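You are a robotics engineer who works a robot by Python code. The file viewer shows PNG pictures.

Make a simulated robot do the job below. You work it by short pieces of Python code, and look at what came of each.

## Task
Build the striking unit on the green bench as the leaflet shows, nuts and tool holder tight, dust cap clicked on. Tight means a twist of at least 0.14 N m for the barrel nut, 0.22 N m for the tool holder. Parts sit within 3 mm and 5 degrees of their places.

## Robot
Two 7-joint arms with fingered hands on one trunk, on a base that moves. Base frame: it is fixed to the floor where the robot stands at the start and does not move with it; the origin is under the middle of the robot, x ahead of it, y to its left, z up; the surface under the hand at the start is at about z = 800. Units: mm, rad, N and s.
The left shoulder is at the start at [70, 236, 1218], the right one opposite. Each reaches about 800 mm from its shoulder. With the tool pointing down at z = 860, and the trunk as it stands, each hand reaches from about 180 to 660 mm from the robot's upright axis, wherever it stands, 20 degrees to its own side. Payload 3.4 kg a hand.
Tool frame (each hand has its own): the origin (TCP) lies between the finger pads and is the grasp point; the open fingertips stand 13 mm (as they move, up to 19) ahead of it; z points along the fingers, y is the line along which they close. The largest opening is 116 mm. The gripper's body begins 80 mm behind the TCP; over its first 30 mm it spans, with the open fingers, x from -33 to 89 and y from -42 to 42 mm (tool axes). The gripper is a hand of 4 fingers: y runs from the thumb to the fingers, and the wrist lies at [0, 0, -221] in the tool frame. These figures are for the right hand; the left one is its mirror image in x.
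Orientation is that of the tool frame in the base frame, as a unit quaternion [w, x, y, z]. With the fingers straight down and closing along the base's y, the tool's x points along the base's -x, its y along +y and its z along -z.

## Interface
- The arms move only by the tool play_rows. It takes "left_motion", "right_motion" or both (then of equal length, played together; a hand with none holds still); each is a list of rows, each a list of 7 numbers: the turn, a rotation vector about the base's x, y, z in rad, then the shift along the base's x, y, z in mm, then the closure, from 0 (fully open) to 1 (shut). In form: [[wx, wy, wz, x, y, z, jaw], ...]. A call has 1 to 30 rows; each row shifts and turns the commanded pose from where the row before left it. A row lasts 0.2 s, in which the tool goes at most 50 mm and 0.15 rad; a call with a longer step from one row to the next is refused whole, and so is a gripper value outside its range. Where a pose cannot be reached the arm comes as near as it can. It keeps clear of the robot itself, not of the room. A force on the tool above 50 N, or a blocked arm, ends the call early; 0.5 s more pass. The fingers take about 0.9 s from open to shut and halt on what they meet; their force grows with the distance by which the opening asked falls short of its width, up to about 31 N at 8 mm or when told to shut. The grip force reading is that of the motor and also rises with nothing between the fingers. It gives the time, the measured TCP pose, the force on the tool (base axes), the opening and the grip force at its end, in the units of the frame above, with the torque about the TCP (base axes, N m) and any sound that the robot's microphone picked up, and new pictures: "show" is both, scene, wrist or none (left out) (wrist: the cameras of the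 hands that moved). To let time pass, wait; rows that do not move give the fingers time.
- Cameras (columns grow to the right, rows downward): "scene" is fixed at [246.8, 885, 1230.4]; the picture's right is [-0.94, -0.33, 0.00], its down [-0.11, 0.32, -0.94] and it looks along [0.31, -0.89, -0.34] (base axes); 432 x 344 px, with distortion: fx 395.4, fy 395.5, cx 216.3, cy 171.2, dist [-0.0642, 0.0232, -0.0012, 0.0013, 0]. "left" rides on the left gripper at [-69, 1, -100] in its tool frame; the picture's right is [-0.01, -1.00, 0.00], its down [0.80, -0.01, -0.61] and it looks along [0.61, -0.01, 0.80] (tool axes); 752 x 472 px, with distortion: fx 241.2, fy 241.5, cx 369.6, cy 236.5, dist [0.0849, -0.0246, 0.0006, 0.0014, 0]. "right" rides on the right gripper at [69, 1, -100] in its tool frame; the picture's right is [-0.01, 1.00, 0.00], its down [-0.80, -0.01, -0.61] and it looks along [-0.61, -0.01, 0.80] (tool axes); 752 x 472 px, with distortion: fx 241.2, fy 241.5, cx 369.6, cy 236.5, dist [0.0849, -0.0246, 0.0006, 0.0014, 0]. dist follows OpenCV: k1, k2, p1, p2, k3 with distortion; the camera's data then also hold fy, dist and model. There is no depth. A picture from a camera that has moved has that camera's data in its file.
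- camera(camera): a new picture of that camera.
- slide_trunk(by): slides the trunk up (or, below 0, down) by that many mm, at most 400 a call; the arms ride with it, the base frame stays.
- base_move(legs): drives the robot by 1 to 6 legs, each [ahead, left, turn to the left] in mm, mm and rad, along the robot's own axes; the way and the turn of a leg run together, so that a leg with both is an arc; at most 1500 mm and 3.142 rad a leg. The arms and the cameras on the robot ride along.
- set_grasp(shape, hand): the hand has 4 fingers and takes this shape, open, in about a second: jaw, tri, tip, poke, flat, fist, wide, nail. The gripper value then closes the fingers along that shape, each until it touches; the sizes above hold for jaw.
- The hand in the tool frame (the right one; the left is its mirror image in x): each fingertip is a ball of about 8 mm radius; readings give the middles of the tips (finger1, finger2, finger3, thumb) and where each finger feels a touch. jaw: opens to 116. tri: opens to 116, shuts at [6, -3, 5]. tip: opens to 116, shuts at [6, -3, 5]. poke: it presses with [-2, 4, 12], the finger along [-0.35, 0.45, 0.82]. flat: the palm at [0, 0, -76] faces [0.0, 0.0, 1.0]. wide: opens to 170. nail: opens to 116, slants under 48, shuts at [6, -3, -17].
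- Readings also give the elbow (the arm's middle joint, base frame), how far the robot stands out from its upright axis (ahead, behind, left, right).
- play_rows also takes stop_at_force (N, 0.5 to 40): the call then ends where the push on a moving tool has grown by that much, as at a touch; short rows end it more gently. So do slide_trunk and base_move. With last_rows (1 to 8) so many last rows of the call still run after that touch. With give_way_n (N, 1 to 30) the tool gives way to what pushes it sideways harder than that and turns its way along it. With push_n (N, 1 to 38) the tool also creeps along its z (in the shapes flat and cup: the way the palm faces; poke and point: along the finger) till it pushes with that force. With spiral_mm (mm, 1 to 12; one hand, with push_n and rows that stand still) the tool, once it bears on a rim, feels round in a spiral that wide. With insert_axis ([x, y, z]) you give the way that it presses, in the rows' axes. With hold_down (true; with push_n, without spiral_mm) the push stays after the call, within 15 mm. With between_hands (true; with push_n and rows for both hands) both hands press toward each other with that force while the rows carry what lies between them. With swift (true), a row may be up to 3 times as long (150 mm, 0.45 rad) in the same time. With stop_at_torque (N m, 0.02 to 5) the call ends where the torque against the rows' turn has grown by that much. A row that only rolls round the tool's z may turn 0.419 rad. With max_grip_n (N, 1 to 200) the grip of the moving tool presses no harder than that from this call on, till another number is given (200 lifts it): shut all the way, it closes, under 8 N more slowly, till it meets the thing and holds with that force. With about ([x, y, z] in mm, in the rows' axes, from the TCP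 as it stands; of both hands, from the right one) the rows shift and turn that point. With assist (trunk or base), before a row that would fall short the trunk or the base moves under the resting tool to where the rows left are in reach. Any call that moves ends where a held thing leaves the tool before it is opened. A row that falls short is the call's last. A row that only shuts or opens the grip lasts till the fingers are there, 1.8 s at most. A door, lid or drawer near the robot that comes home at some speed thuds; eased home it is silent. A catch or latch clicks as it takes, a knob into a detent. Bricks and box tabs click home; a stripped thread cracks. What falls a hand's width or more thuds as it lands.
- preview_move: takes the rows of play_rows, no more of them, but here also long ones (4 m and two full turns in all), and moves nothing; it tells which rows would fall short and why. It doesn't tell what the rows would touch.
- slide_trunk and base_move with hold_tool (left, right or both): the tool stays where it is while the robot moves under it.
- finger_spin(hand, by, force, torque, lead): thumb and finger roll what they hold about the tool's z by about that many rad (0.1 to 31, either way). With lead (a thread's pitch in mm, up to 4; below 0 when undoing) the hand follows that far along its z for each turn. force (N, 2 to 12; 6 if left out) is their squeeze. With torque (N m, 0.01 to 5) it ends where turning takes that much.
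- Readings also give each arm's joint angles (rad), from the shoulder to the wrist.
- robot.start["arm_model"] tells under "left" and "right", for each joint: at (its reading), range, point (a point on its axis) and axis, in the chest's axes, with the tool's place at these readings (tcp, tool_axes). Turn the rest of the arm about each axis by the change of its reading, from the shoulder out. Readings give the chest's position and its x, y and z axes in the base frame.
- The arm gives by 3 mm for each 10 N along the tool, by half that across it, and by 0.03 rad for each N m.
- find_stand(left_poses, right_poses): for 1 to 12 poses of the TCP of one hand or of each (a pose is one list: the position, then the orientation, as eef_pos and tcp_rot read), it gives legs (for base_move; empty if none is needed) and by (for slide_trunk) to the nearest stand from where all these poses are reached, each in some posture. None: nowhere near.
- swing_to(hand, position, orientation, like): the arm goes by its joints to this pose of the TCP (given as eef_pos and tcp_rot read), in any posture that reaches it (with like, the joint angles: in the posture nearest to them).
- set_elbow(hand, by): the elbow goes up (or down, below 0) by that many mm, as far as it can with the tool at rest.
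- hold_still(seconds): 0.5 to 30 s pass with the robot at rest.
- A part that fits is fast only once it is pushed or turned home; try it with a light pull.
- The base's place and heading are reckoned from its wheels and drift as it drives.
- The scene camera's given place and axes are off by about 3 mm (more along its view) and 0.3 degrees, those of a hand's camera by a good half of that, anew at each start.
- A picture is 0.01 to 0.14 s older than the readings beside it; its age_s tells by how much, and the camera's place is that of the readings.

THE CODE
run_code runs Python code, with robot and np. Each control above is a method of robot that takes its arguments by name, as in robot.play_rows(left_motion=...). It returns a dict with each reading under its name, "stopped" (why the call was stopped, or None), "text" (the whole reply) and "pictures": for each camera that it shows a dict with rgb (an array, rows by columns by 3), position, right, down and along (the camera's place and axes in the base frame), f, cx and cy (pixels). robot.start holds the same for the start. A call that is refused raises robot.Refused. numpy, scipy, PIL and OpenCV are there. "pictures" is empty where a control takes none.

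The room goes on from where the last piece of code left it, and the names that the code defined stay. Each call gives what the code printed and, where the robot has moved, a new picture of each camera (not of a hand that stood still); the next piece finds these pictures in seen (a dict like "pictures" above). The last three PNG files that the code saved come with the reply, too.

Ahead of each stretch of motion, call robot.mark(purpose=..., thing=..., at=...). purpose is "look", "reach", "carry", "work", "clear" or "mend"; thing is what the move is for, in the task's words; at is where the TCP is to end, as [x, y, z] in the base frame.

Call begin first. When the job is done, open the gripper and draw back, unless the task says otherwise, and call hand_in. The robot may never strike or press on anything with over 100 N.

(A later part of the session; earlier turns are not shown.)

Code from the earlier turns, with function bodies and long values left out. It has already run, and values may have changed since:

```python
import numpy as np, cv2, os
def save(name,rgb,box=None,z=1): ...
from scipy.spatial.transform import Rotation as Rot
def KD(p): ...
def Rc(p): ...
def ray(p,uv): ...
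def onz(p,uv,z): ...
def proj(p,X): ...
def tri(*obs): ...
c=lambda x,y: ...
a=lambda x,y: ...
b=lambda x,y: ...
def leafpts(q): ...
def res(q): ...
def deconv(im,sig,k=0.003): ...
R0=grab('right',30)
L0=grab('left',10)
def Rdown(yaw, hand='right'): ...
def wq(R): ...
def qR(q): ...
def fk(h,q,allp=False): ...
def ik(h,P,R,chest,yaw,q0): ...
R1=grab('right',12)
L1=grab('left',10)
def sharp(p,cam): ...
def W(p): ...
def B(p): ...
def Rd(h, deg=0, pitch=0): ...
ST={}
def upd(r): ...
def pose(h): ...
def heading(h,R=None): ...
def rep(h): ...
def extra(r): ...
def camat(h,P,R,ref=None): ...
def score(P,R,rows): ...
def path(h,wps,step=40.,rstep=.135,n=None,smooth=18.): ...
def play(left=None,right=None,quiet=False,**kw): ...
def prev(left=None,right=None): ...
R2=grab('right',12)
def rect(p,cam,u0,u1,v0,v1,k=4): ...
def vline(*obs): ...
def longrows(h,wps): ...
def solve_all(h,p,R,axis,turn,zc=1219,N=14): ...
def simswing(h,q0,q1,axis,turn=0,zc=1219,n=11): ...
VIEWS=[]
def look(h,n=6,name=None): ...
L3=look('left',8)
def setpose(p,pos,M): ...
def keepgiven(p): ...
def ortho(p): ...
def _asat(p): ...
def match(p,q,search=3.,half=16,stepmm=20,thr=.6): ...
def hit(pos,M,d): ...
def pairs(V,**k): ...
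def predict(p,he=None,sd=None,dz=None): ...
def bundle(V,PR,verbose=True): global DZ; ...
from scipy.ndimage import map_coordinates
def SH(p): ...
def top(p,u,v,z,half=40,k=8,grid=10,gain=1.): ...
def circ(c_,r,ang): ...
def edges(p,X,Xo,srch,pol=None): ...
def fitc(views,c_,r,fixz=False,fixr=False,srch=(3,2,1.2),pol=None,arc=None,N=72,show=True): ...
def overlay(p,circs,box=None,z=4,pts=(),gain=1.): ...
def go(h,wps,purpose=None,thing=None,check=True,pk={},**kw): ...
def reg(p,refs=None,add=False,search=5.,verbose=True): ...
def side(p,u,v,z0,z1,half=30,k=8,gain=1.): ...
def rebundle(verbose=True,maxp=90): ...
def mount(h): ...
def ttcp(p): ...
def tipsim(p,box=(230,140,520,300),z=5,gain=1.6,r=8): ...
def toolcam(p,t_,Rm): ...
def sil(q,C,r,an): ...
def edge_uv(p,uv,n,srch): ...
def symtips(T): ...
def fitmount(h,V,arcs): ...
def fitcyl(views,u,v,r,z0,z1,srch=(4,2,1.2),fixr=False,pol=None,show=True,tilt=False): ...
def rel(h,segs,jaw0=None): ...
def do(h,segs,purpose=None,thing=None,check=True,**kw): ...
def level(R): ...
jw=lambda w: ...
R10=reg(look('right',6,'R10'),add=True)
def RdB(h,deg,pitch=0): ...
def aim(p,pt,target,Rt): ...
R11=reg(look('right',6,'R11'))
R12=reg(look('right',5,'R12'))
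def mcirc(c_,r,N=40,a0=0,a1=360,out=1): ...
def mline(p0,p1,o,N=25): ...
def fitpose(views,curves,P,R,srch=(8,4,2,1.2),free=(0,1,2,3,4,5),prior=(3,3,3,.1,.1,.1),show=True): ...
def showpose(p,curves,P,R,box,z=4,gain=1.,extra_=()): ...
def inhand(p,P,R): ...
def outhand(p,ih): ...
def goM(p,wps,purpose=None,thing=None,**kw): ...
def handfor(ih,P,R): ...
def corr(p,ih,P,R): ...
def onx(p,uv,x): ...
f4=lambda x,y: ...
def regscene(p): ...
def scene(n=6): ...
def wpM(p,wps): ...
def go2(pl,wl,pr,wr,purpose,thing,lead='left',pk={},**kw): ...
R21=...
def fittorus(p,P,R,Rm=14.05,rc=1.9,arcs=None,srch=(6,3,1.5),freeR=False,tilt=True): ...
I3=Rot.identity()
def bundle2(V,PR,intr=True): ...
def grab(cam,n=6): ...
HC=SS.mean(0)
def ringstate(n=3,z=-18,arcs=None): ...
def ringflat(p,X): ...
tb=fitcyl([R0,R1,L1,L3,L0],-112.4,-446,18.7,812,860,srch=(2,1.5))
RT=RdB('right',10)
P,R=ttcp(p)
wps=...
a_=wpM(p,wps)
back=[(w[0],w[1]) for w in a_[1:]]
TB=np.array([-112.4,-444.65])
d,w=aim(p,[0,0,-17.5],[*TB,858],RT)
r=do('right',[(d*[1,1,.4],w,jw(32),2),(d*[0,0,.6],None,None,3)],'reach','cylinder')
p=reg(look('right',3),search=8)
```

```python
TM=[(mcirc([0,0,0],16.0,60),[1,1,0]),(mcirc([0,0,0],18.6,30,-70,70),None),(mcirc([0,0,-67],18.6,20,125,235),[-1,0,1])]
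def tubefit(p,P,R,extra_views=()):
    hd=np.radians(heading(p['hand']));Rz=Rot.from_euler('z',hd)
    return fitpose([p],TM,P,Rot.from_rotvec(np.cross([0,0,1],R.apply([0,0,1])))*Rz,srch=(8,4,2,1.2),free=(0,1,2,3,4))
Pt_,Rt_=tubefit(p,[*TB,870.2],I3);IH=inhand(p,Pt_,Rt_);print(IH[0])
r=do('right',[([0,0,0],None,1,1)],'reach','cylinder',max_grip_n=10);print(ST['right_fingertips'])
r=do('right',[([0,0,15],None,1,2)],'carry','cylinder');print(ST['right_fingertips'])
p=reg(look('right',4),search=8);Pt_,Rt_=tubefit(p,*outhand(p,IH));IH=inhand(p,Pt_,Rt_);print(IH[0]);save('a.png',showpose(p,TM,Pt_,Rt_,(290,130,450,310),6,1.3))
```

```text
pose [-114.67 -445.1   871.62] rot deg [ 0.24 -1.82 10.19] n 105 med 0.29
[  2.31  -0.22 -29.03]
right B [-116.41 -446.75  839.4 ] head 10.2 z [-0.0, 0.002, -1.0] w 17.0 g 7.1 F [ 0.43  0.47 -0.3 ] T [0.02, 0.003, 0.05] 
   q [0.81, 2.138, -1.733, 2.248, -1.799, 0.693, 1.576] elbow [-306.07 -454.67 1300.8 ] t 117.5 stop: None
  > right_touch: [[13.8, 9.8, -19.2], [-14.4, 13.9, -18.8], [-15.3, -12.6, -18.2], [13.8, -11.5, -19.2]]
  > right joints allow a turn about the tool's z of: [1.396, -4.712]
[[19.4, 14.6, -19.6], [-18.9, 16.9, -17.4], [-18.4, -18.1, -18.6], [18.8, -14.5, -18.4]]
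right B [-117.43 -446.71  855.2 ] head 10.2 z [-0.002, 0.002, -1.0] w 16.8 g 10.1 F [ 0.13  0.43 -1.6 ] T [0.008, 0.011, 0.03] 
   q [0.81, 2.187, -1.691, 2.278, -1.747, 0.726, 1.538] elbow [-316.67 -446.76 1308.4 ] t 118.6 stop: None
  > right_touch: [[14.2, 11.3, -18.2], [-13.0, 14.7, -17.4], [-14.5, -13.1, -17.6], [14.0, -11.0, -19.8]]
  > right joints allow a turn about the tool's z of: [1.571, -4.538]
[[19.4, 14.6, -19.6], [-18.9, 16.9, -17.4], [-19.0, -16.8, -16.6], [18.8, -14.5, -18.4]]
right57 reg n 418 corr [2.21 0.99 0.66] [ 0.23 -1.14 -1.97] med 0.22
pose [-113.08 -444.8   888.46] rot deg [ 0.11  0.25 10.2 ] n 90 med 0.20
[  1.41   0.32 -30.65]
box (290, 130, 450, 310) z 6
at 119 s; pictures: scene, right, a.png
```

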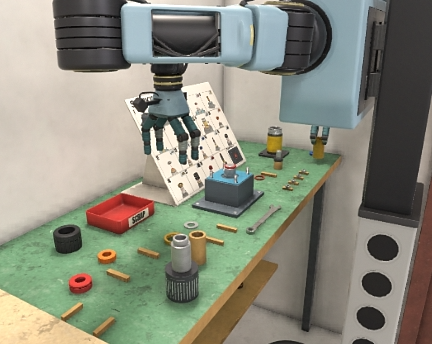

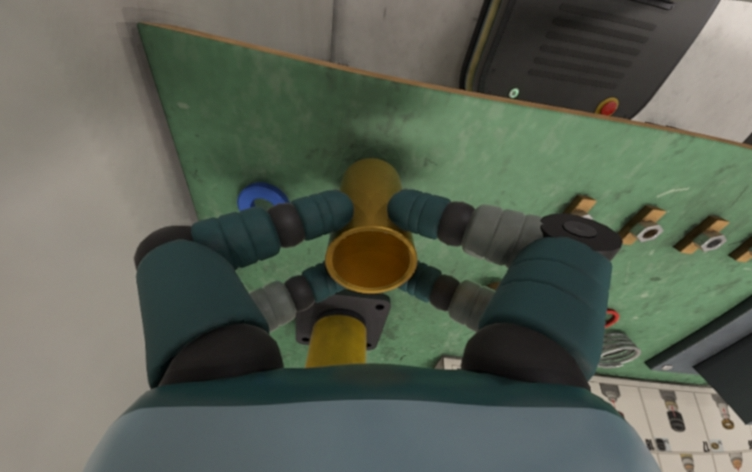

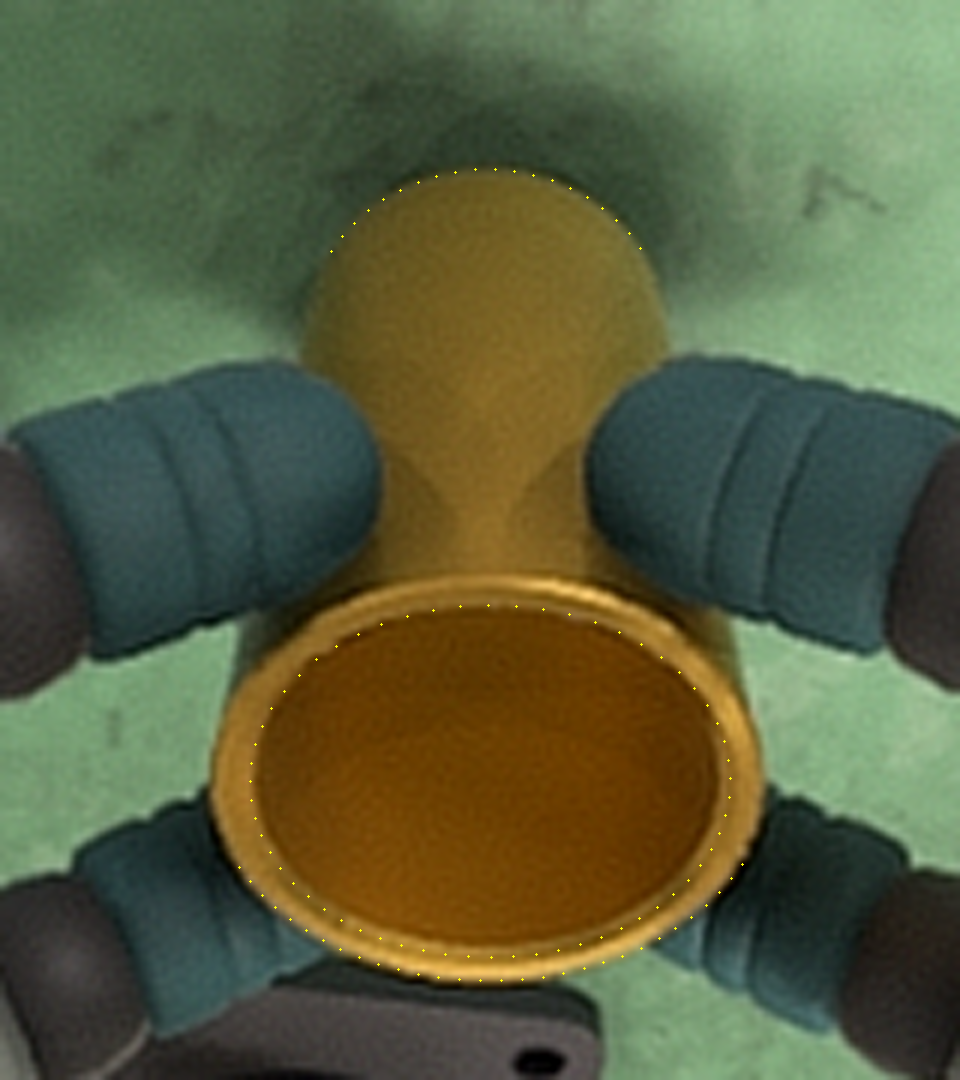

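```python
p57=p;p56=[q for q in VIEWS if q['name']=='right56'][0]
def profile(p,c_,z,ang,r0,r1):
    rr=np.arange(r0,r1,.05);out=[]
    for a_ in np.radians(ang):
        uv=proj(p,W(np.c_[c_[0]+rr*np.cos(a_),c_[1]+rr*np.sin(a_),np.full(len(rr),z)]));out.append(map_coordinates(SH(p)[...,0],[uv[:,1],uv[:,0]],order=3))
    return rr,np.mean(out,0)
for z in (869.5,870,870.5,871):
    print(z,end=' ');fitc([p56,R55],[*TB,z],15.6,fixz=True,pol=[1,1,0],srch=(3,1.5));print(z,end=' ');fitc([p56,R55],[*TB,z],18.6,fixz=True,srch=(3,1.5),arc=(0,80),pol=[-1,-.3,0])
fitcyl([p56,R55],*TB,18.6,815,862,srch=(3,1.5))
save('a.png',np.hstack([top(p56,*TB,870.2,22,16,5,1.2),top(R55,*TB,870.2,22,16,5,1.2)]))
```

```text
869.5 Traceback (most recent call last):
  File "code91", line 9, in <module>
    print(z,end=' ');fitc([p56,R55],[*TB,z],15.6,fixz=True,pol=[1,1,0],srch=(3,1.5));print(z,end=' ');fitc([p56,R55],[*TB,z],18.6,fixz=True,srch=(3,1.5),arc=(0,80),pol=[-1,-.3,0])
                               ^^^
NameError: name 'R55' is not defined
at 119 s; pictures: none, as the robot has not moved
```

```python
VN=lambda n:[q for q in VIEWS if q['name']==n][-1]
R55=VN('R55')
for z in (869.5,870,870.5,871):
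    print(z,end=' ');fitc([p56,R55],[*TB,z],15.6,fixz=True,pol=[1,1,0],srch=(3,1.5));print(z,end=' ');fitc([p56,R55],[*TB,z],18.6,fixz=True,srch=(3,1.5),arc=(0,80),pol=[-1,-.3,0])
fitcyl([p56,R55],*TB,18.6,815,862,srch=(3,1.5))
save('a.png',np.hstack([top(p56,*TB,870.2,22,16,5,1.2),top(R55,*TB,870.2,22,16,5,1.2)]))
```

```text
869.5 c [-111.97 -444.49  869.5 ] dia 32.30 n 138 med 0.23
869.5 c [-111.12 -444.01  869.5 ] dia 38.02 n 138 med 0.39
870 c [-112.38 -444.56  870.  ] dia 32.18 n 139 med 0.20
870 c [-111.86 -444.36  870.  ] dia 38.46 n 138 med 0.33
870.5 c [-112.79 -444.62  870.5 ] dia 32.02 n 141 med 0.20
870.5 c [-112.14 -444.45  870.5 ] dia 38.04 n 138 med 0.20
871 c [-113.21 -444.7   871.  ] dia 31.80 n 140 med 0.27
871 c [-112.42 -444.52  871.  ] dia 37.68 n 136 med 0.11
axis [-113.69 -444.88] dia 36.54 tilt deg [0. 0.] n 59 med 0.24
at 119 s; pictures: a.png
```

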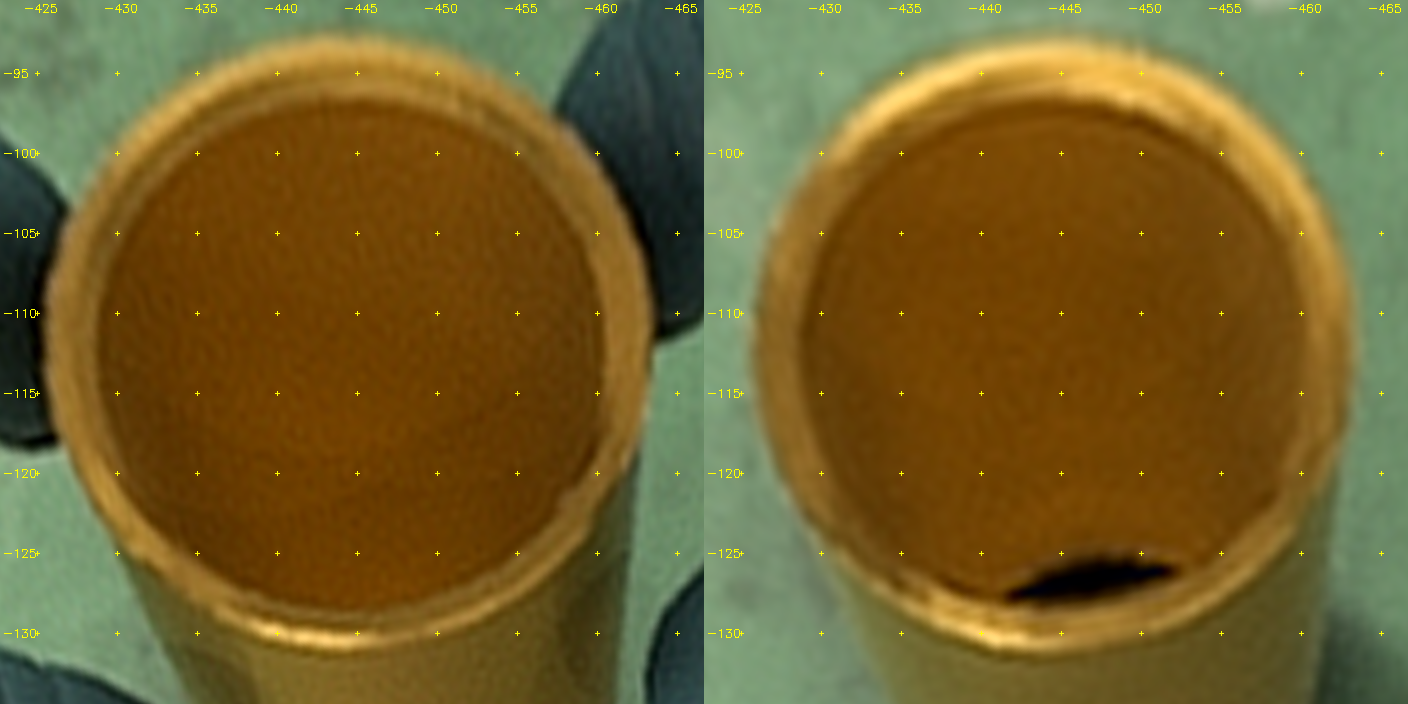

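```python
TM=[(mcirc([0,0,-1],16.05,60),[1,1,0]),(mcirc([0,0,0],18.8,30,-80,80),[-1,-.3,0]),(mcirc([0,0,-67.6],18.9,20,125,235),[-1,0,1])]
for q in (R55,p56): Pt_,Rt_=tubefit(q,[*TB,871],I3)
Pt_,Rt_=tubefit(p57,*outhand(p57,IH));IH=inhand(p57,Pt_,Rt_);print(IH[0])
P,R=ttcp(p57);Rt=RdB('right',55);Pt=np.r_[HC,904+8+68]-Rt.apply(IH[0]);print(Pt)
wps=[(P+[5,0,55],None),([-40,-400,945],RdB('right',15)),([20,-300,960],RdB('right',25)),([35,-170,962],RdB('right',40)),(Pt+[0,-25,8],Rt),(Pt,Rt)]
r=goM(p57,wps,'carry','cylinder',pk=dict(step=36))
if r:
    p=reg(look('right',5),search=8);Pt_,Rt_=tubefit(p,*outhand(p,IH));IH=inhand(p,Pt_,Rt_);print(IH[0],'bottom',Pt_+Rt_.apply([0,0,-68]))
    LL=reg(look('left',6));S=scene();save('b.png',np.hstack([side(S,*HC,870,990,30,8),side(LL,*HC,870,990,30,8,1.2)]))
```

```text
pose [-112.03 -444.45  870.49] rot deg [-0.05 -0.2  10.2 ] n 109 med 0.12
pose [-114.4  -444.99  872.25] rot deg [ 0.1  -1.81 10.2 ] n 110 med 0.21
pose [-111.5  -444.76  887.19] rot deg [ 0.36  0.8  10.2 ] n 115 med 0.12
[ -0.16   0.07 -29.38]
[  3.75   0.39 950.62]
right B [ -0.8   -1.34 949.  ] head 55.0 z [-0.0, 0.004, -1.0] w 16.2 g 9.4 F [ 0.58  0.19 -1.7 ] T [0.007, 0.021, -0.01] 
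   q [1.189, 0.463, -1.445, 2.264, -1.869, 1.745, 2.365] elbow [  23.24 -305.3  1125.8 ] t 123.4 stop: None
  > right_touch: [[14.2, 11.2, -16.3], [-14.0, 13.0, -17.9], [-15.2, -12.5, -18.2], [14.6, -10.6, -18.0]]
  > right joints allow a turn about the tool's z of: [0.698, -5.411]
right58 reg n 337 corr [ 2.01  0.37 -0.05] [ 1.97  0.21 -1.54] med 0.33
pose [  1.56   0.57 979.18] rot deg [ 0.03  0.34 54.96] n 104 med 0.13
[ -0.18   0.13 -29.08] bottom [  1.31   0.26 911.18]
left59 reg n 1335 corr [1.04 0.31 0.08] [1.1  1.64 0.1 ] med 0.27
at 123 s; pictures: scene, right, b.png
```

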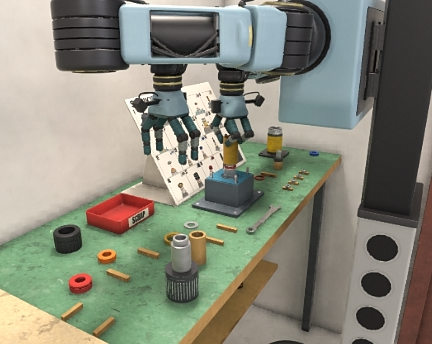

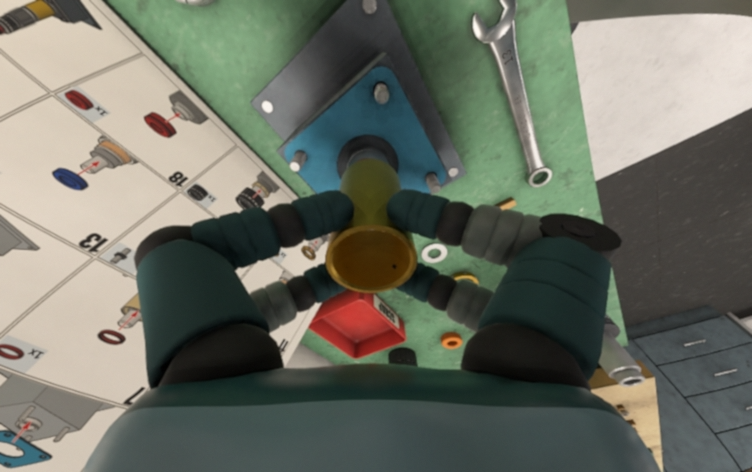

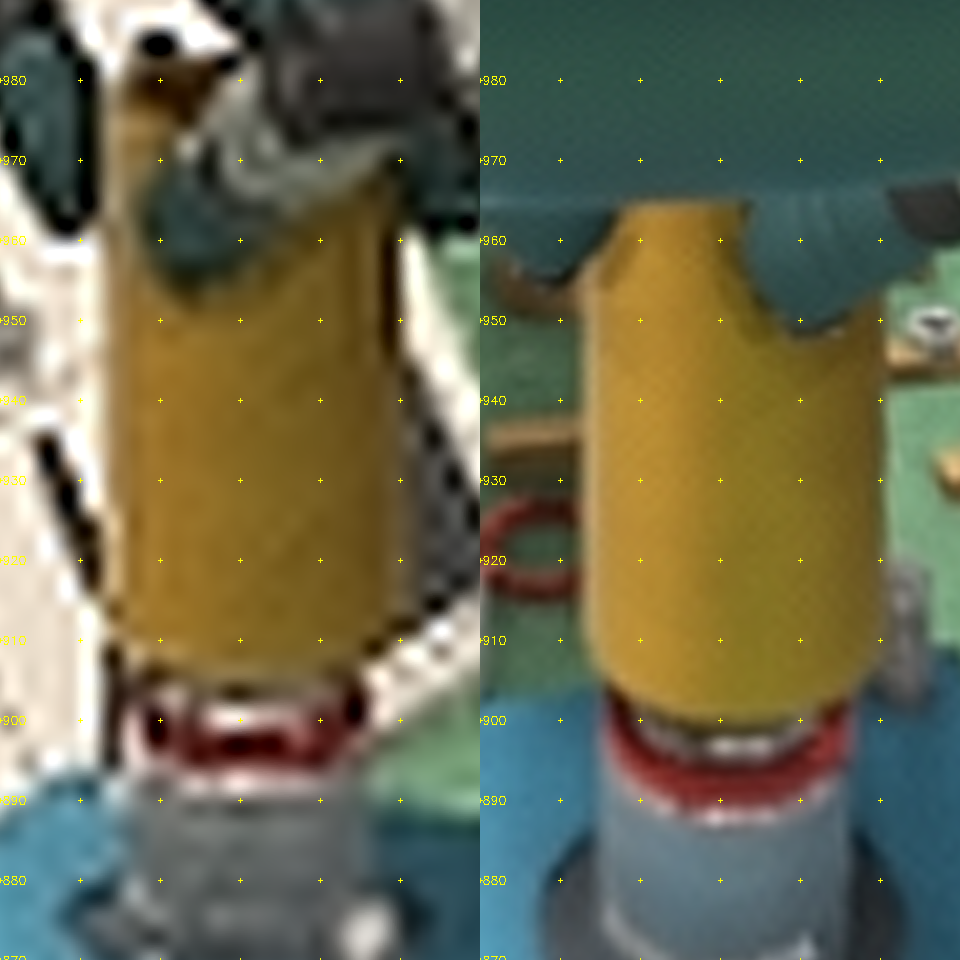

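```python
ro=fittorus(VN('right53'),[*HC,900.2],I3,Rm=14.0,arcs=[(60,300)],tilt=False,freeR=True)[0]
r=do('right',[([ro[0]-1.35,ro[1]-.3,-6],None,None,2)],'carry','cylinder')
p=reg(look('right',5),search=8);Pt_,Rt_=tubefit(p,*outhand(p,IH));IH=inhand(p,Pt_,Rt_);print(IH[0],'bottom',Pt_+Rt_.apply([0,0,-68]))
LL=reg(look('left',6));save('b.png',np.hstack([side(p,*HC,860,940,30,10,1.6),side(LL,*HC,860,940,30,10,1.2)]))
```

```text
torus [  3.04   0.89 900.2 ] normal [0.0, 0.0, 1.0] R 14.18 r 1.76 n 60 med 0.27
right B [  0.06  -1.61 943.3 ] head 55.0 z [-0.001, 0.002, -1.0] w 16.2 g 9.6 F [ 0.15 -0.28 -1.6 ] T [-0.023, 0.017, -0.02] 
   q [1.18, 0.461, -1.457, 2.25, -1.887, 1.735, 2.354] elbow [  23.01 -301.99 1124.2 ] t 124.2 stop: None
  > right_touch: [[13.7, 11.0, -16.5], [-14.4, 13.9, -18.1], [-15.7, -12.9, -18.2], [14.7, -10.5, -17.8]]
  > right joints allow a turn about the tool's z of: [0.698, -5.411]
right60 reg n 321 corr [1.67 0.08 0.06] [ 1.41  0.05 -0.05] med 0.35
pose [  3.93   1.34 973.  ] rot deg [-0.06  0.24 54.96] n 98 med 0.11
[ -0.24   0.14 -29.01] bottom [  3.82   1.06 905.  ]
left61 reg n 1321 corr [1.02 0.29 0.07] [1.2  1.55 0.15] med 0.27
at 124 s; pictures: scene, right, b.png
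```

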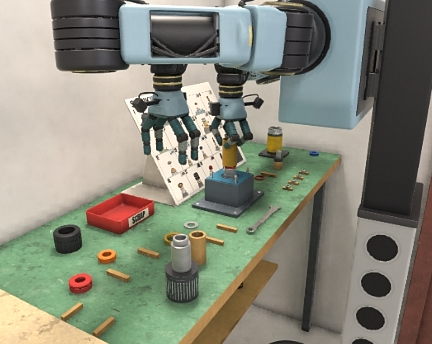

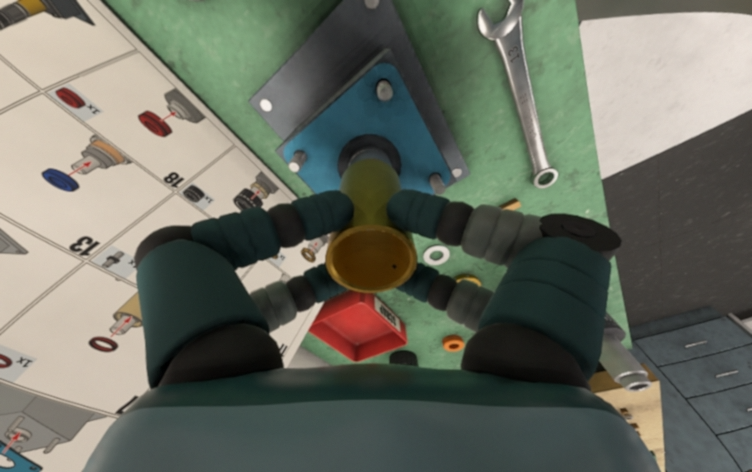

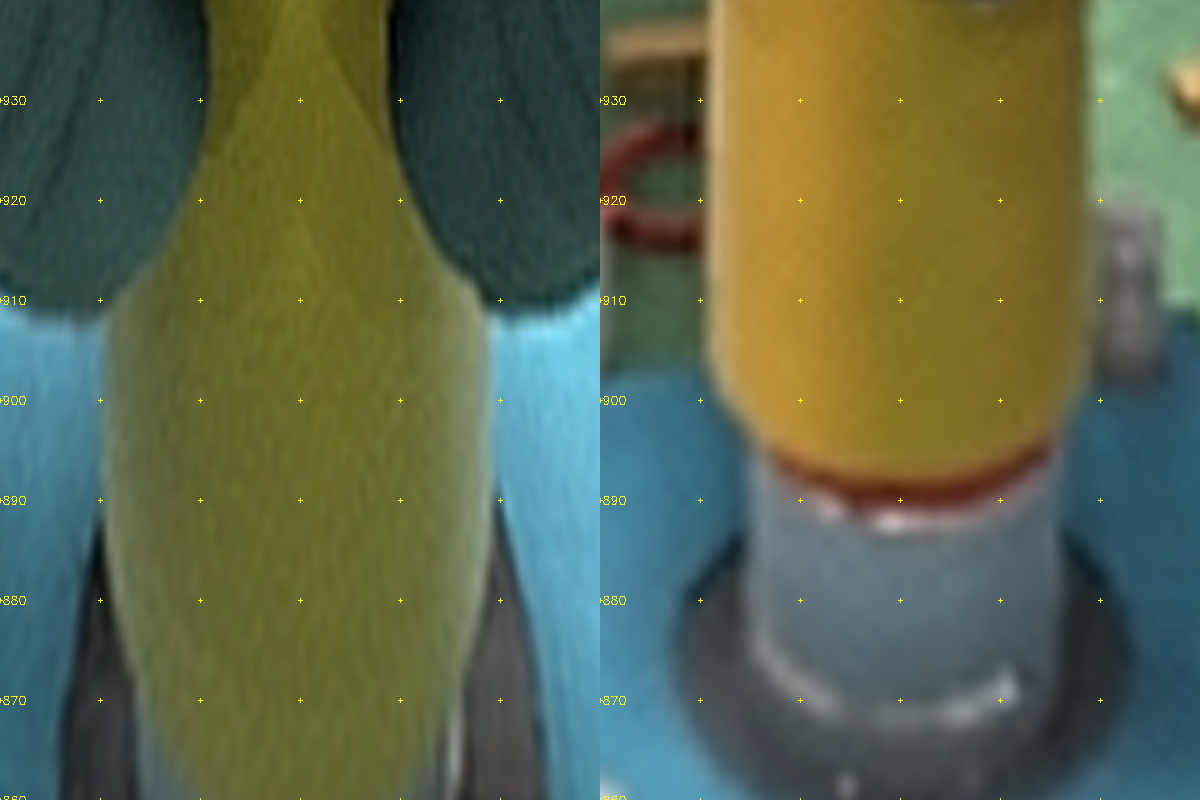

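```python
r=do('right',[([-.55,-.25,-1],None,None,1),([0,0,-8],None,None,4),([.3,0,-24],None,None,7)],'carry','cylinder',stop_at_force=4)
p=reg(look('right',5),search=8);Pt_,Rt_=tubefit(p,*outhand(p,IH));IH=inhand(p,Pt_,Rt_);print(IH[0],'bottom',Pt_+Rt_.apply([0,0,-68]))
LL=reg(look('left',6));save('b.png',np.hstack([side(p,*HC,860,940,30,10,1.6),side(LL,*HC,860,940,30,10,1.2)]))
```

```text
right B [ -0.79  -0.13 910.6 ] head 55.0 z [0.001, 0.003, -1.0] w 16.2 g 9.7 F [ 0.14 -0.89 -0.8 ] T [0.01, 0.002, 0.0] 
   q [1.131, 0.476, -1.527, 2.225, -1.981, 1.677, 2.33] elbow [  16.93 -307.63 1110.1 ] t 127.1 stop: None
  > right_touch: [[14.0, 11.0, -17.3], [-14.3, 13.0, -18.7], [-15.6, -13.2, -17.8], [14.8, -11.2, -18.1]]
  > right joints allow a turn about the tool's z of: [0.873, -5.411]
right62 reg n 320 corr [-0.   -0.04 -0.1 ] [ 0.96 -1.12 -1.12] med 0.33
pose [  2.18  -0.94 941.72] rot deg [ 0.29  2.54 54.97] n 87 med 0.32
[  1.18   0.03 -30.55] bottom [  0.17  -3.22 873.79]
left63 reg n 1099 corr [1.06 0.34 0.06] [1.03 1.45 0.1 ] med 0.25
at 127 s; pictures: scene, right, b.png
```

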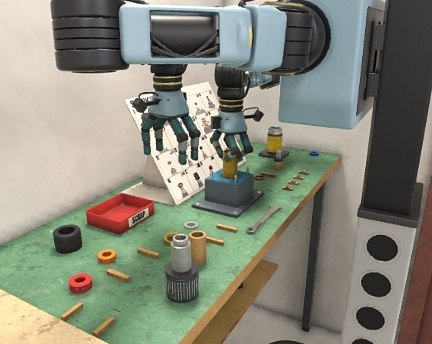

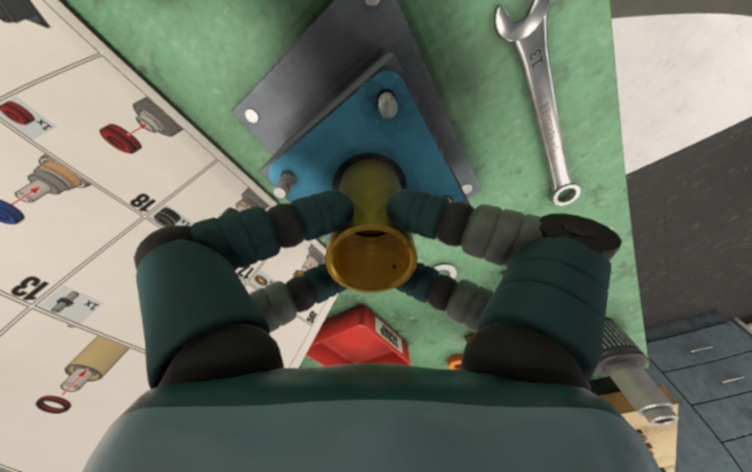

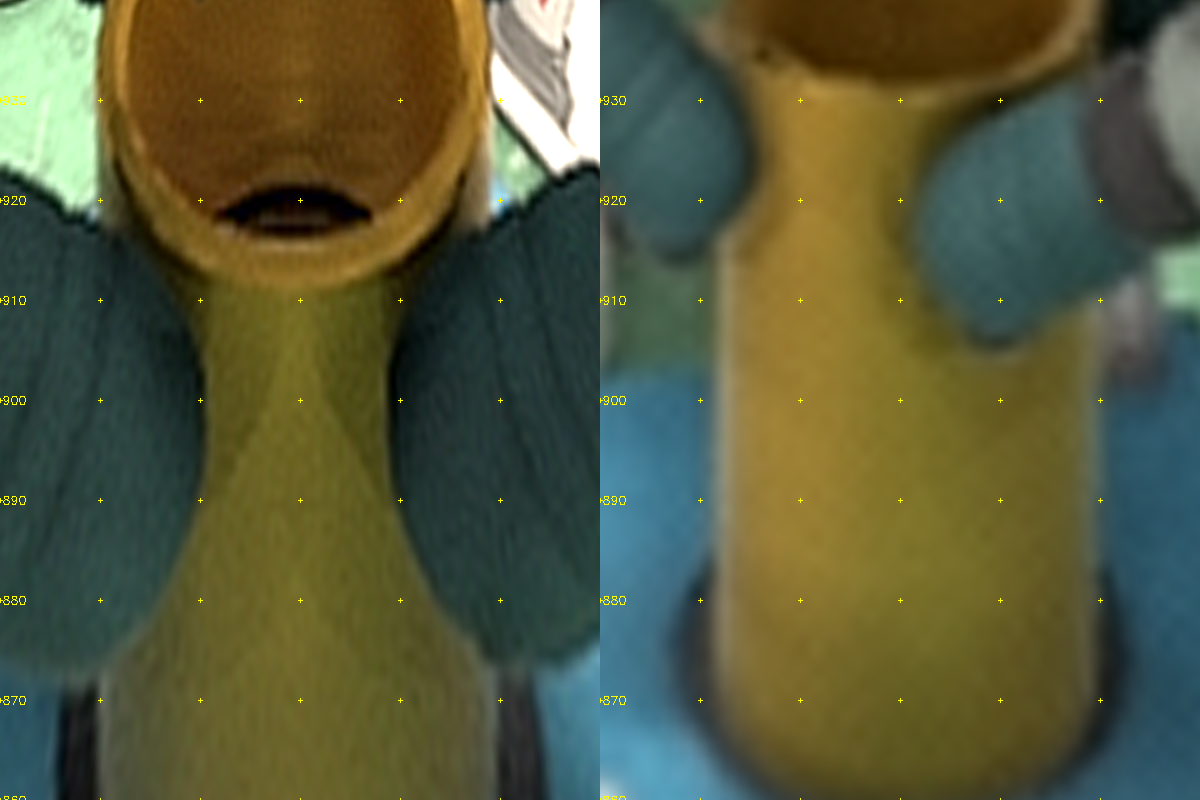

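```python
r=do('right',[([.4,0,0],None,None,1),([0,0,0],None,None,3)],'work','cylinder',push_n=3)
r=do('right',[([0,0,0],None,jw(36),1)],'clear','cylinder',quiet=True)
p=reg(look('right',5),search=8);print(ttcp(p)[0]);fitc([p],[*HC,940.5],16.05,fixr=True,pol=[1,1,0],srch=(4,2,1))
LL=reg(look('left',6));fitcyl([LL,p],*HC,19,880,915,tilt=True)
sk=fitcyl([R10,R11,R12,R21],271.1,-454.9,15,812,825,srch=(2,1.2))
P,R=ttcp(p);RK=RdB('right',5);FP=np.array([-19,0,-17.5]);Ph=np.r_[sk[:2],880]-RK.apply(FP)
wps=[(P+[0,0,45],None,jw(36)),([45,-190,960],RdB('right',35)),([115,-410,935],RdB('right',12)),(Ph+[-35,0,22],RK,jw(32)),(Ph,RK)]
a_=wpM(p,wps);prev(right=longrows('right',[(a_[0][0],pose('right')[1])]+[(w[0],w[1]) for w in a_[1:]]+[(a_[-1][0]-[0,0,30],a_[-1][1])]))
```

```text
right B [ -0.48  -0.18 910.4 ] head 55.0 z [-0.002, 0.003, -1.0] w 16.2 g 10.1 F [0.97 0.26 0.7 ] T [0.039, 0.006, 0.0] 
   q [1.131, 0.476, -1.527, 2.224, -1.979, 1.676, 2.328] elbow [  16.93 -307.63 1110.1 ] t 128.1 stop: None
  > right_touch: [[13.4, 10.6, -17.6], [-13.8, 13.5, -18.5], [-15.3, -12.8, -17.8], [14.5, -11.3, -18.7]]
  > right joints allow a turn about the tool's z of: [0.873, -5.411]
  > right joints allow a turn about the tool's z of: [0.873, -5.411]
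right64 reg n 336 corr [ 2.72  0.22 -0.28] [ 1.37  0.47 -2.13] med 0.3
[  3.22  -0.08 909.97]
c [  1.91  -2.52 943.32] dia 32.10 n 49 med 0.28
left65 reg n 1091 corr [1.04 0.27 0.04] [1.14 1.49 0.14] med 0.25
axis [ 3.16 -0.16] dia 38.10 tilt deg [0.4  0.34] n 57 med 0.12
axis [ 278.23 -453.36] dia 31.57 tilt deg [0. 0.] n 87 med 0.12
PREVIEW every row is in reach
right fingertips at the last pose, as now bent (base frame): [[700.0, -499.0, 848.0], [738.0, -502.0, 848.0], [735.0, -552.0, 848.0], [697.0, -550.0, 848.0]]
at 129 s; pictures: scene, right
```

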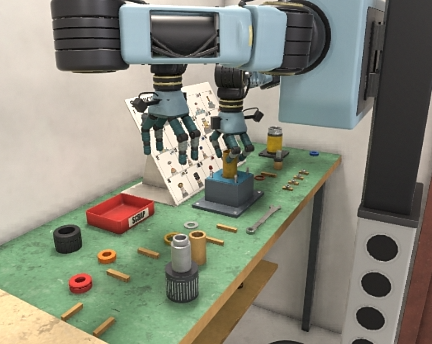

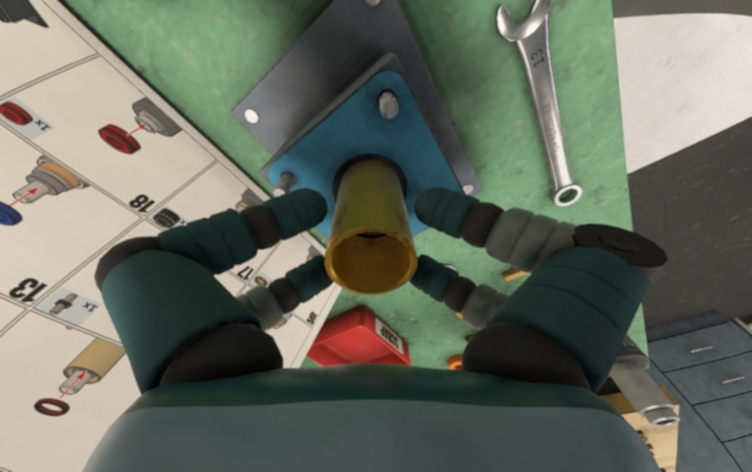

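```python
Ph=np.array([272,-454.5,882])-RK.apply(FP)
wps=[(P+[0,0,45],None,jw(36)),([45,-190,960],RdB('right',35)),([115,-410,935],RdB('right',12)),(Ph+[-35,0,22],RK,jw(32)),(Ph,RK)]
r=goM(p,wps,'reach','striker')
if r:
    p=reg(look('right',6,'R66'),search=8,add=True);print(ttcp(p)[0])
    sk=fitcyl([p],272,-454.5,15,810,826,srch=(5,2,1.2),fixr=True)
    b_=fitc([p],[sk[0],sk[1],803.5],15,fixz=True,fixr=True,arc=(180,70),srch=(6,3,1.5),pol=[1,1,1])
    save('a.png',overlay(p,[[b_[0],b_[1],803.5,15],[b_[0],b_[1],829,15],[b_[0],b_[1],857,9]],(300,160,440,300),7,gain=1.8))
```

```text
right B [ 251.44 -459.61  860.8 ] head 4.9 z [-0.004, -0.002, -1.0] w 32.2 g 0.0 F [ 0.1   0.62 -0.2 ] T [0.011, -0.008, -0.01] 
   q [1.138, 0.939, -1.276, 0.894, -1.733, 1.367, 1.419] elbow [ -44.31 -412.73 1147.5 ] t 133.6 stop: None
  > right joints allow a turn about the tool's z of: [1.571, -4.363]
R66 reg n 159 corr [-0.23  1.15 -0.  ] [ 0.77 -0.78  0.19] med 0.26
[ 253.35 -457.28  862.9 ]
axis [ 280.43 -453.85] dia 30.00 tilt deg [0. 0.] n 24 med 0.22
c [ 286.3  -451.38  803.5 ] dia 30.00 n 58 med 0.14
box (300, 160, 440, 300) z 7
at 134 s; pictures: scene, right, a.png
```

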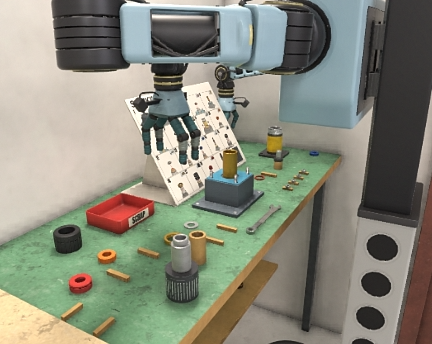

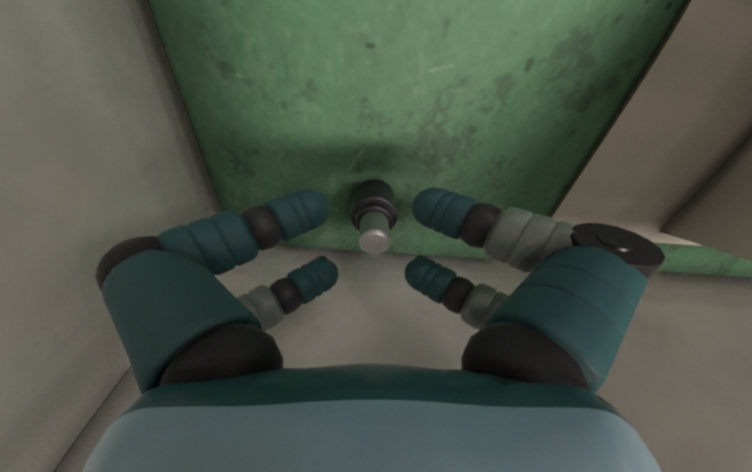

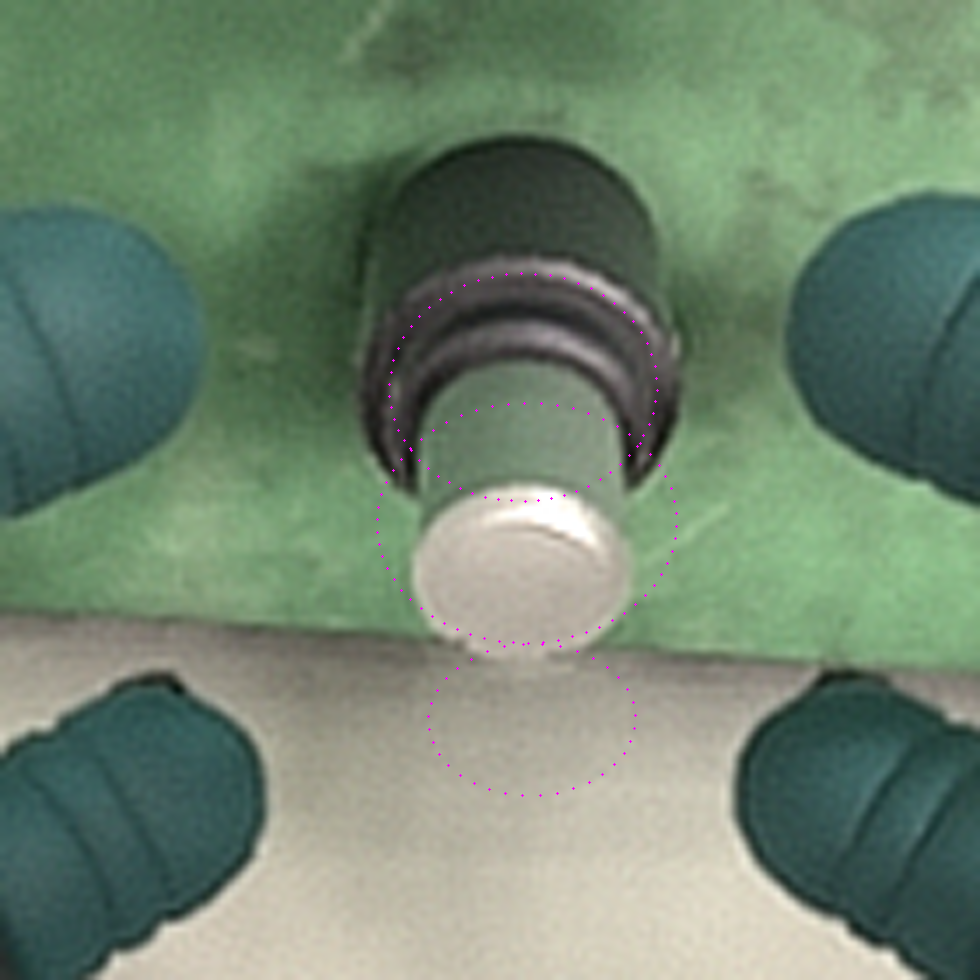

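```python
X=B(onz(p,(374.0,179.0),803.3));print(X)
b_=fitc([p],[X[0]+14.5,X[1]+1.2,803.3],14.6,fixz=True,fixr=True,arc=(180,70),srch=(2,1.5),pol=[1,1,1])
for q in (R11,R12): reg(q,search=3,verbose=False)
tp=fitc([p,R10,R11,R2],[b_[0],b_[1],856],9,srch=(4,2,1.2),pol=[-1,-1,-1],arc=(0,100))
save('a.png',overlay(p,[[b_[0],b_[1],803.3,14.6],[b_[0],b_[1],828,15],tp],(300,160,440,300),7,gain=1.8))
save('b.png',np.hstack([side(q,tp[0],tp[1],790,880,25,9,1.8) for q in (p,R11,R10)]))
```

```text
[ 256.06 -454.32  803.3 ]
c [ 270.36 -453.58  803.3 ] dia 29.20 n 67 med 0.13
c [ 270.54 -453.62  856.59] dia 17.95 n 288 med 0.20
box (300, 160, 440, 300) z 7
at 134 s; pictures: a.png, b.png
```

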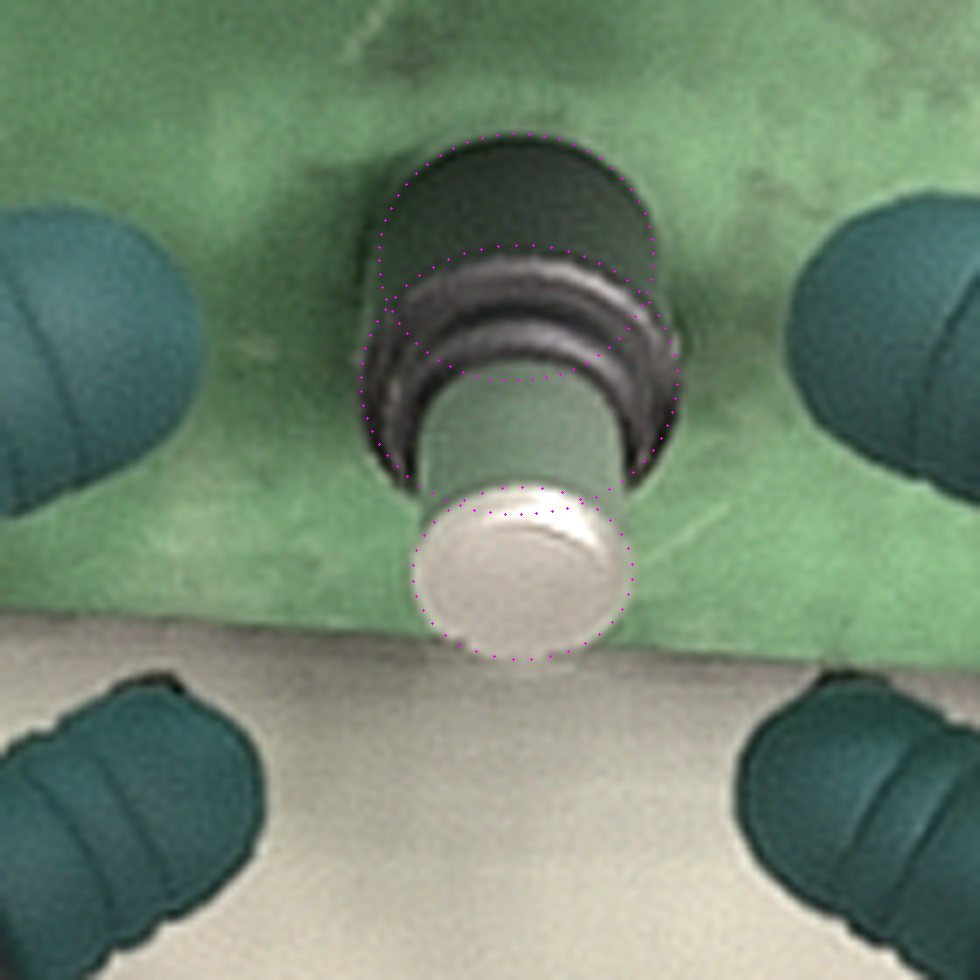

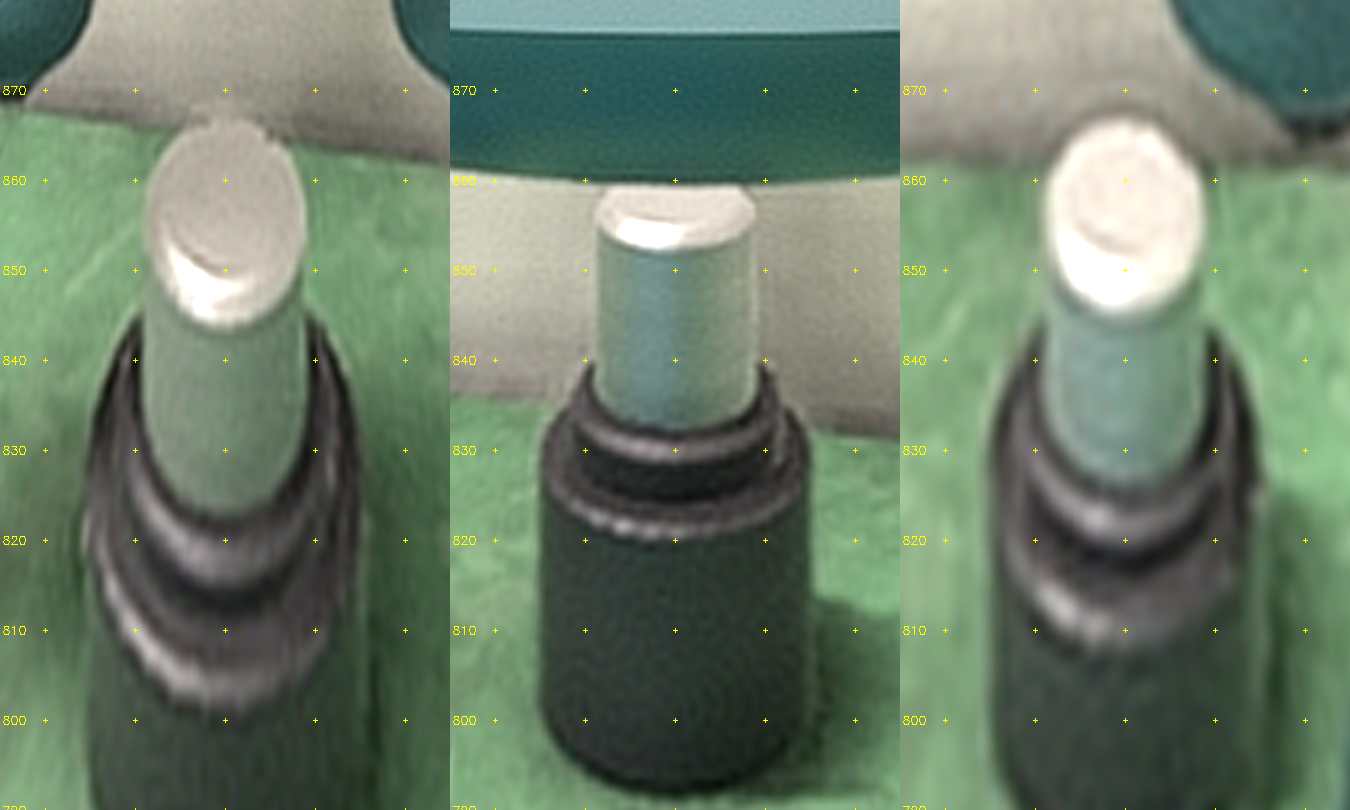

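```python
SK=np.array([270.45,-453.6]);d,w=aim(p,FP,[*SK,849],RK);print(d,w)
r=do('right',[(d*[1,1,.4],w,jw(28),2),(d*[0,0,.6],None,None,2)],'reach','striker')
p=reg(look('right',4),search=8);P,R=ttcp(p);print(P+R.apply(FP),ST['right_fingertips'])
tp=fitc([p],[*SK,856.6],9,fixz=True,fixr=True,srch=(4,2,1.2),pol=[-1,-1,-1]);b_=fitc([p],[*SK,803.3],14.6,fixz=True,fixr=True,arc=(180,70),srch=(2,1.5),pol=[1,1,1])
save('a.png',tipsim(p,(290,170,450,330),6.5))
```

```text
[ -1.83   2.02 -31.4 ] [ 0. -0.  0.]
right B [ 248.76 -456.2   829.  ] head 4.9 z [-0.001, -0.004, -1.0] w 27.9 g 0.0 F [-0.36  0.35 -0.2 ] T [-0.017, -0.023, 0.03] 
   q [1.089, 0.902, -1.283, 0.848, -1.735, 1.302, 1.412] elbow [ -41.22 -402.41 1139.  ] t 135.6 stop: None
  > right joints allow a turn about the tool's z of: [1.571, -4.363]
right67 reg n 166 corr [-0.27  1.09  0.46] [ 1.65 -0.55 -1.08] med 0.3
[ 271.13 -451.    850.15] [[19.2, 22.6, -17.3], [-18.8, 20.7, -16.3], [-18.8, -20.7, -16.7], [18.3, -21.3, -16.7]]
c [ 270.45 -453.8   856.6 ] dia 18.00 n 69 med 0.19
c [ 270.45 -453.51  803.3 ] dia 29.20 n 62 med 0.11
box (290, 170, 450, 330) z 6.5
at 136 s; pictures: scene, right, a.png
```

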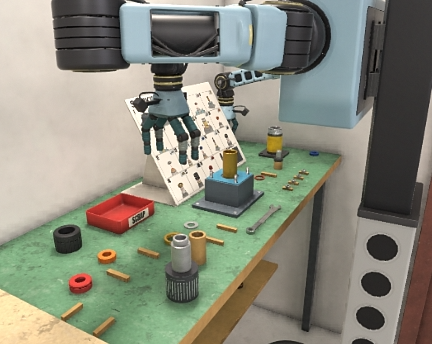

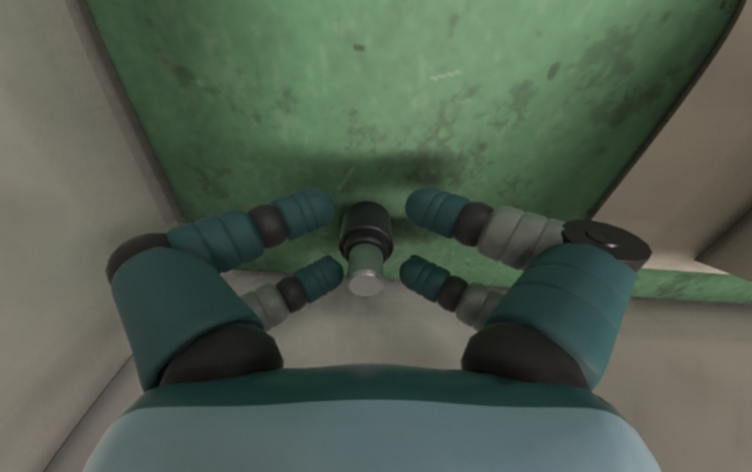

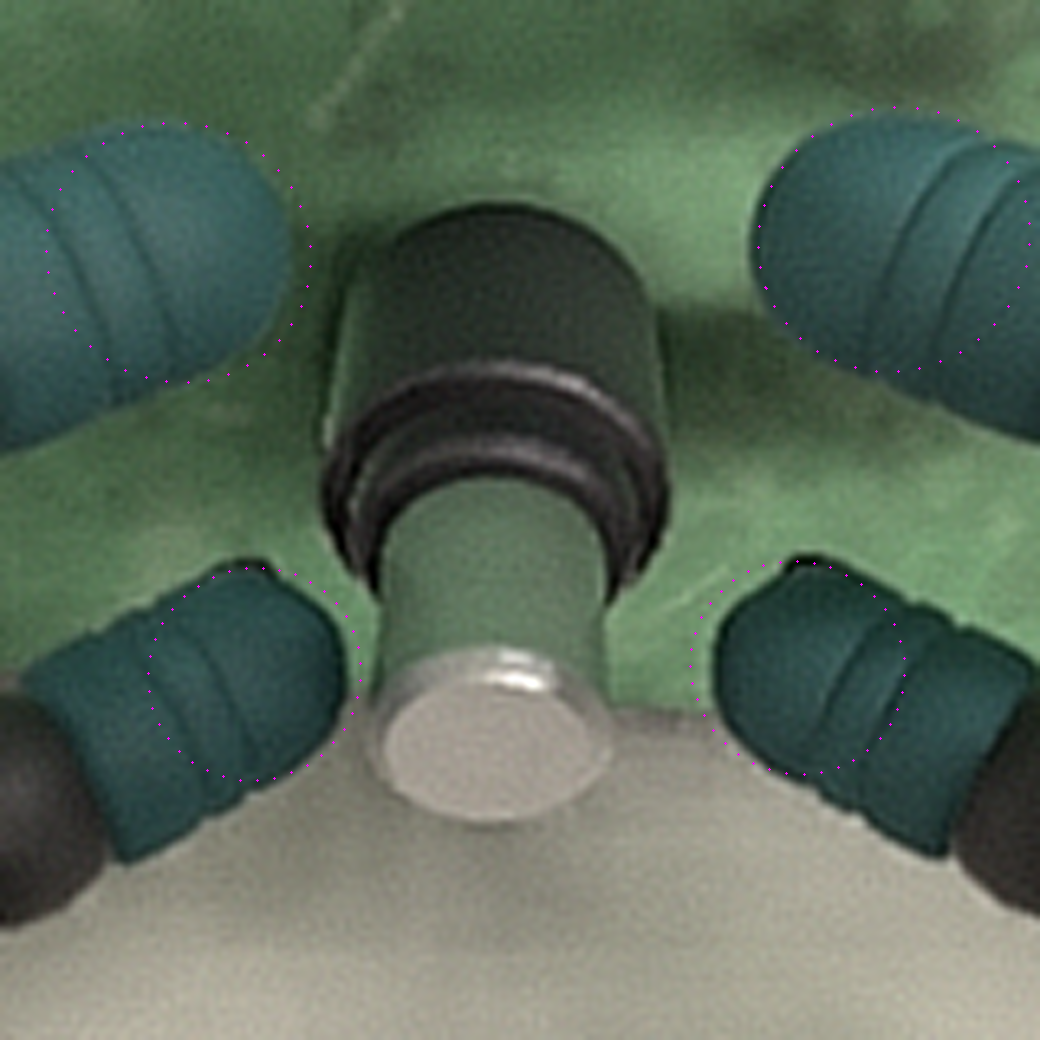

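```python
import time
print(SK,RK.as_quat(),FP,p['name'],ttcp(p))
```

```text
[ 270.45 -453.6 ] [-0.04  1.    0.    0.  ] [-19.    0.  -17.5] right67 (array([ 252.21, -452.7 ,  832.64]), Rotation.from_matrix(array([[-1.  , -0.09,  0.  ],
                            [-0.09,  1.  , -0.  ],
                            [-0.  , -0.  , -1.  ]])))
at 136 s; pictures: none, as the robot has not moved
```

```python
save('a.png',overlay(p,[(270.45,-453.6,857.5,9),(270.45,-453.6,829.5,15),(270.45,-453.6,835.5,12)],(230,100,520,330),4,gain=1.4))
save('b.png',p['rgb'],z=1.5)
```

```text
box (230, 100, 520, 330) z 4
at 136 s; pictures: a.png, b.png
```

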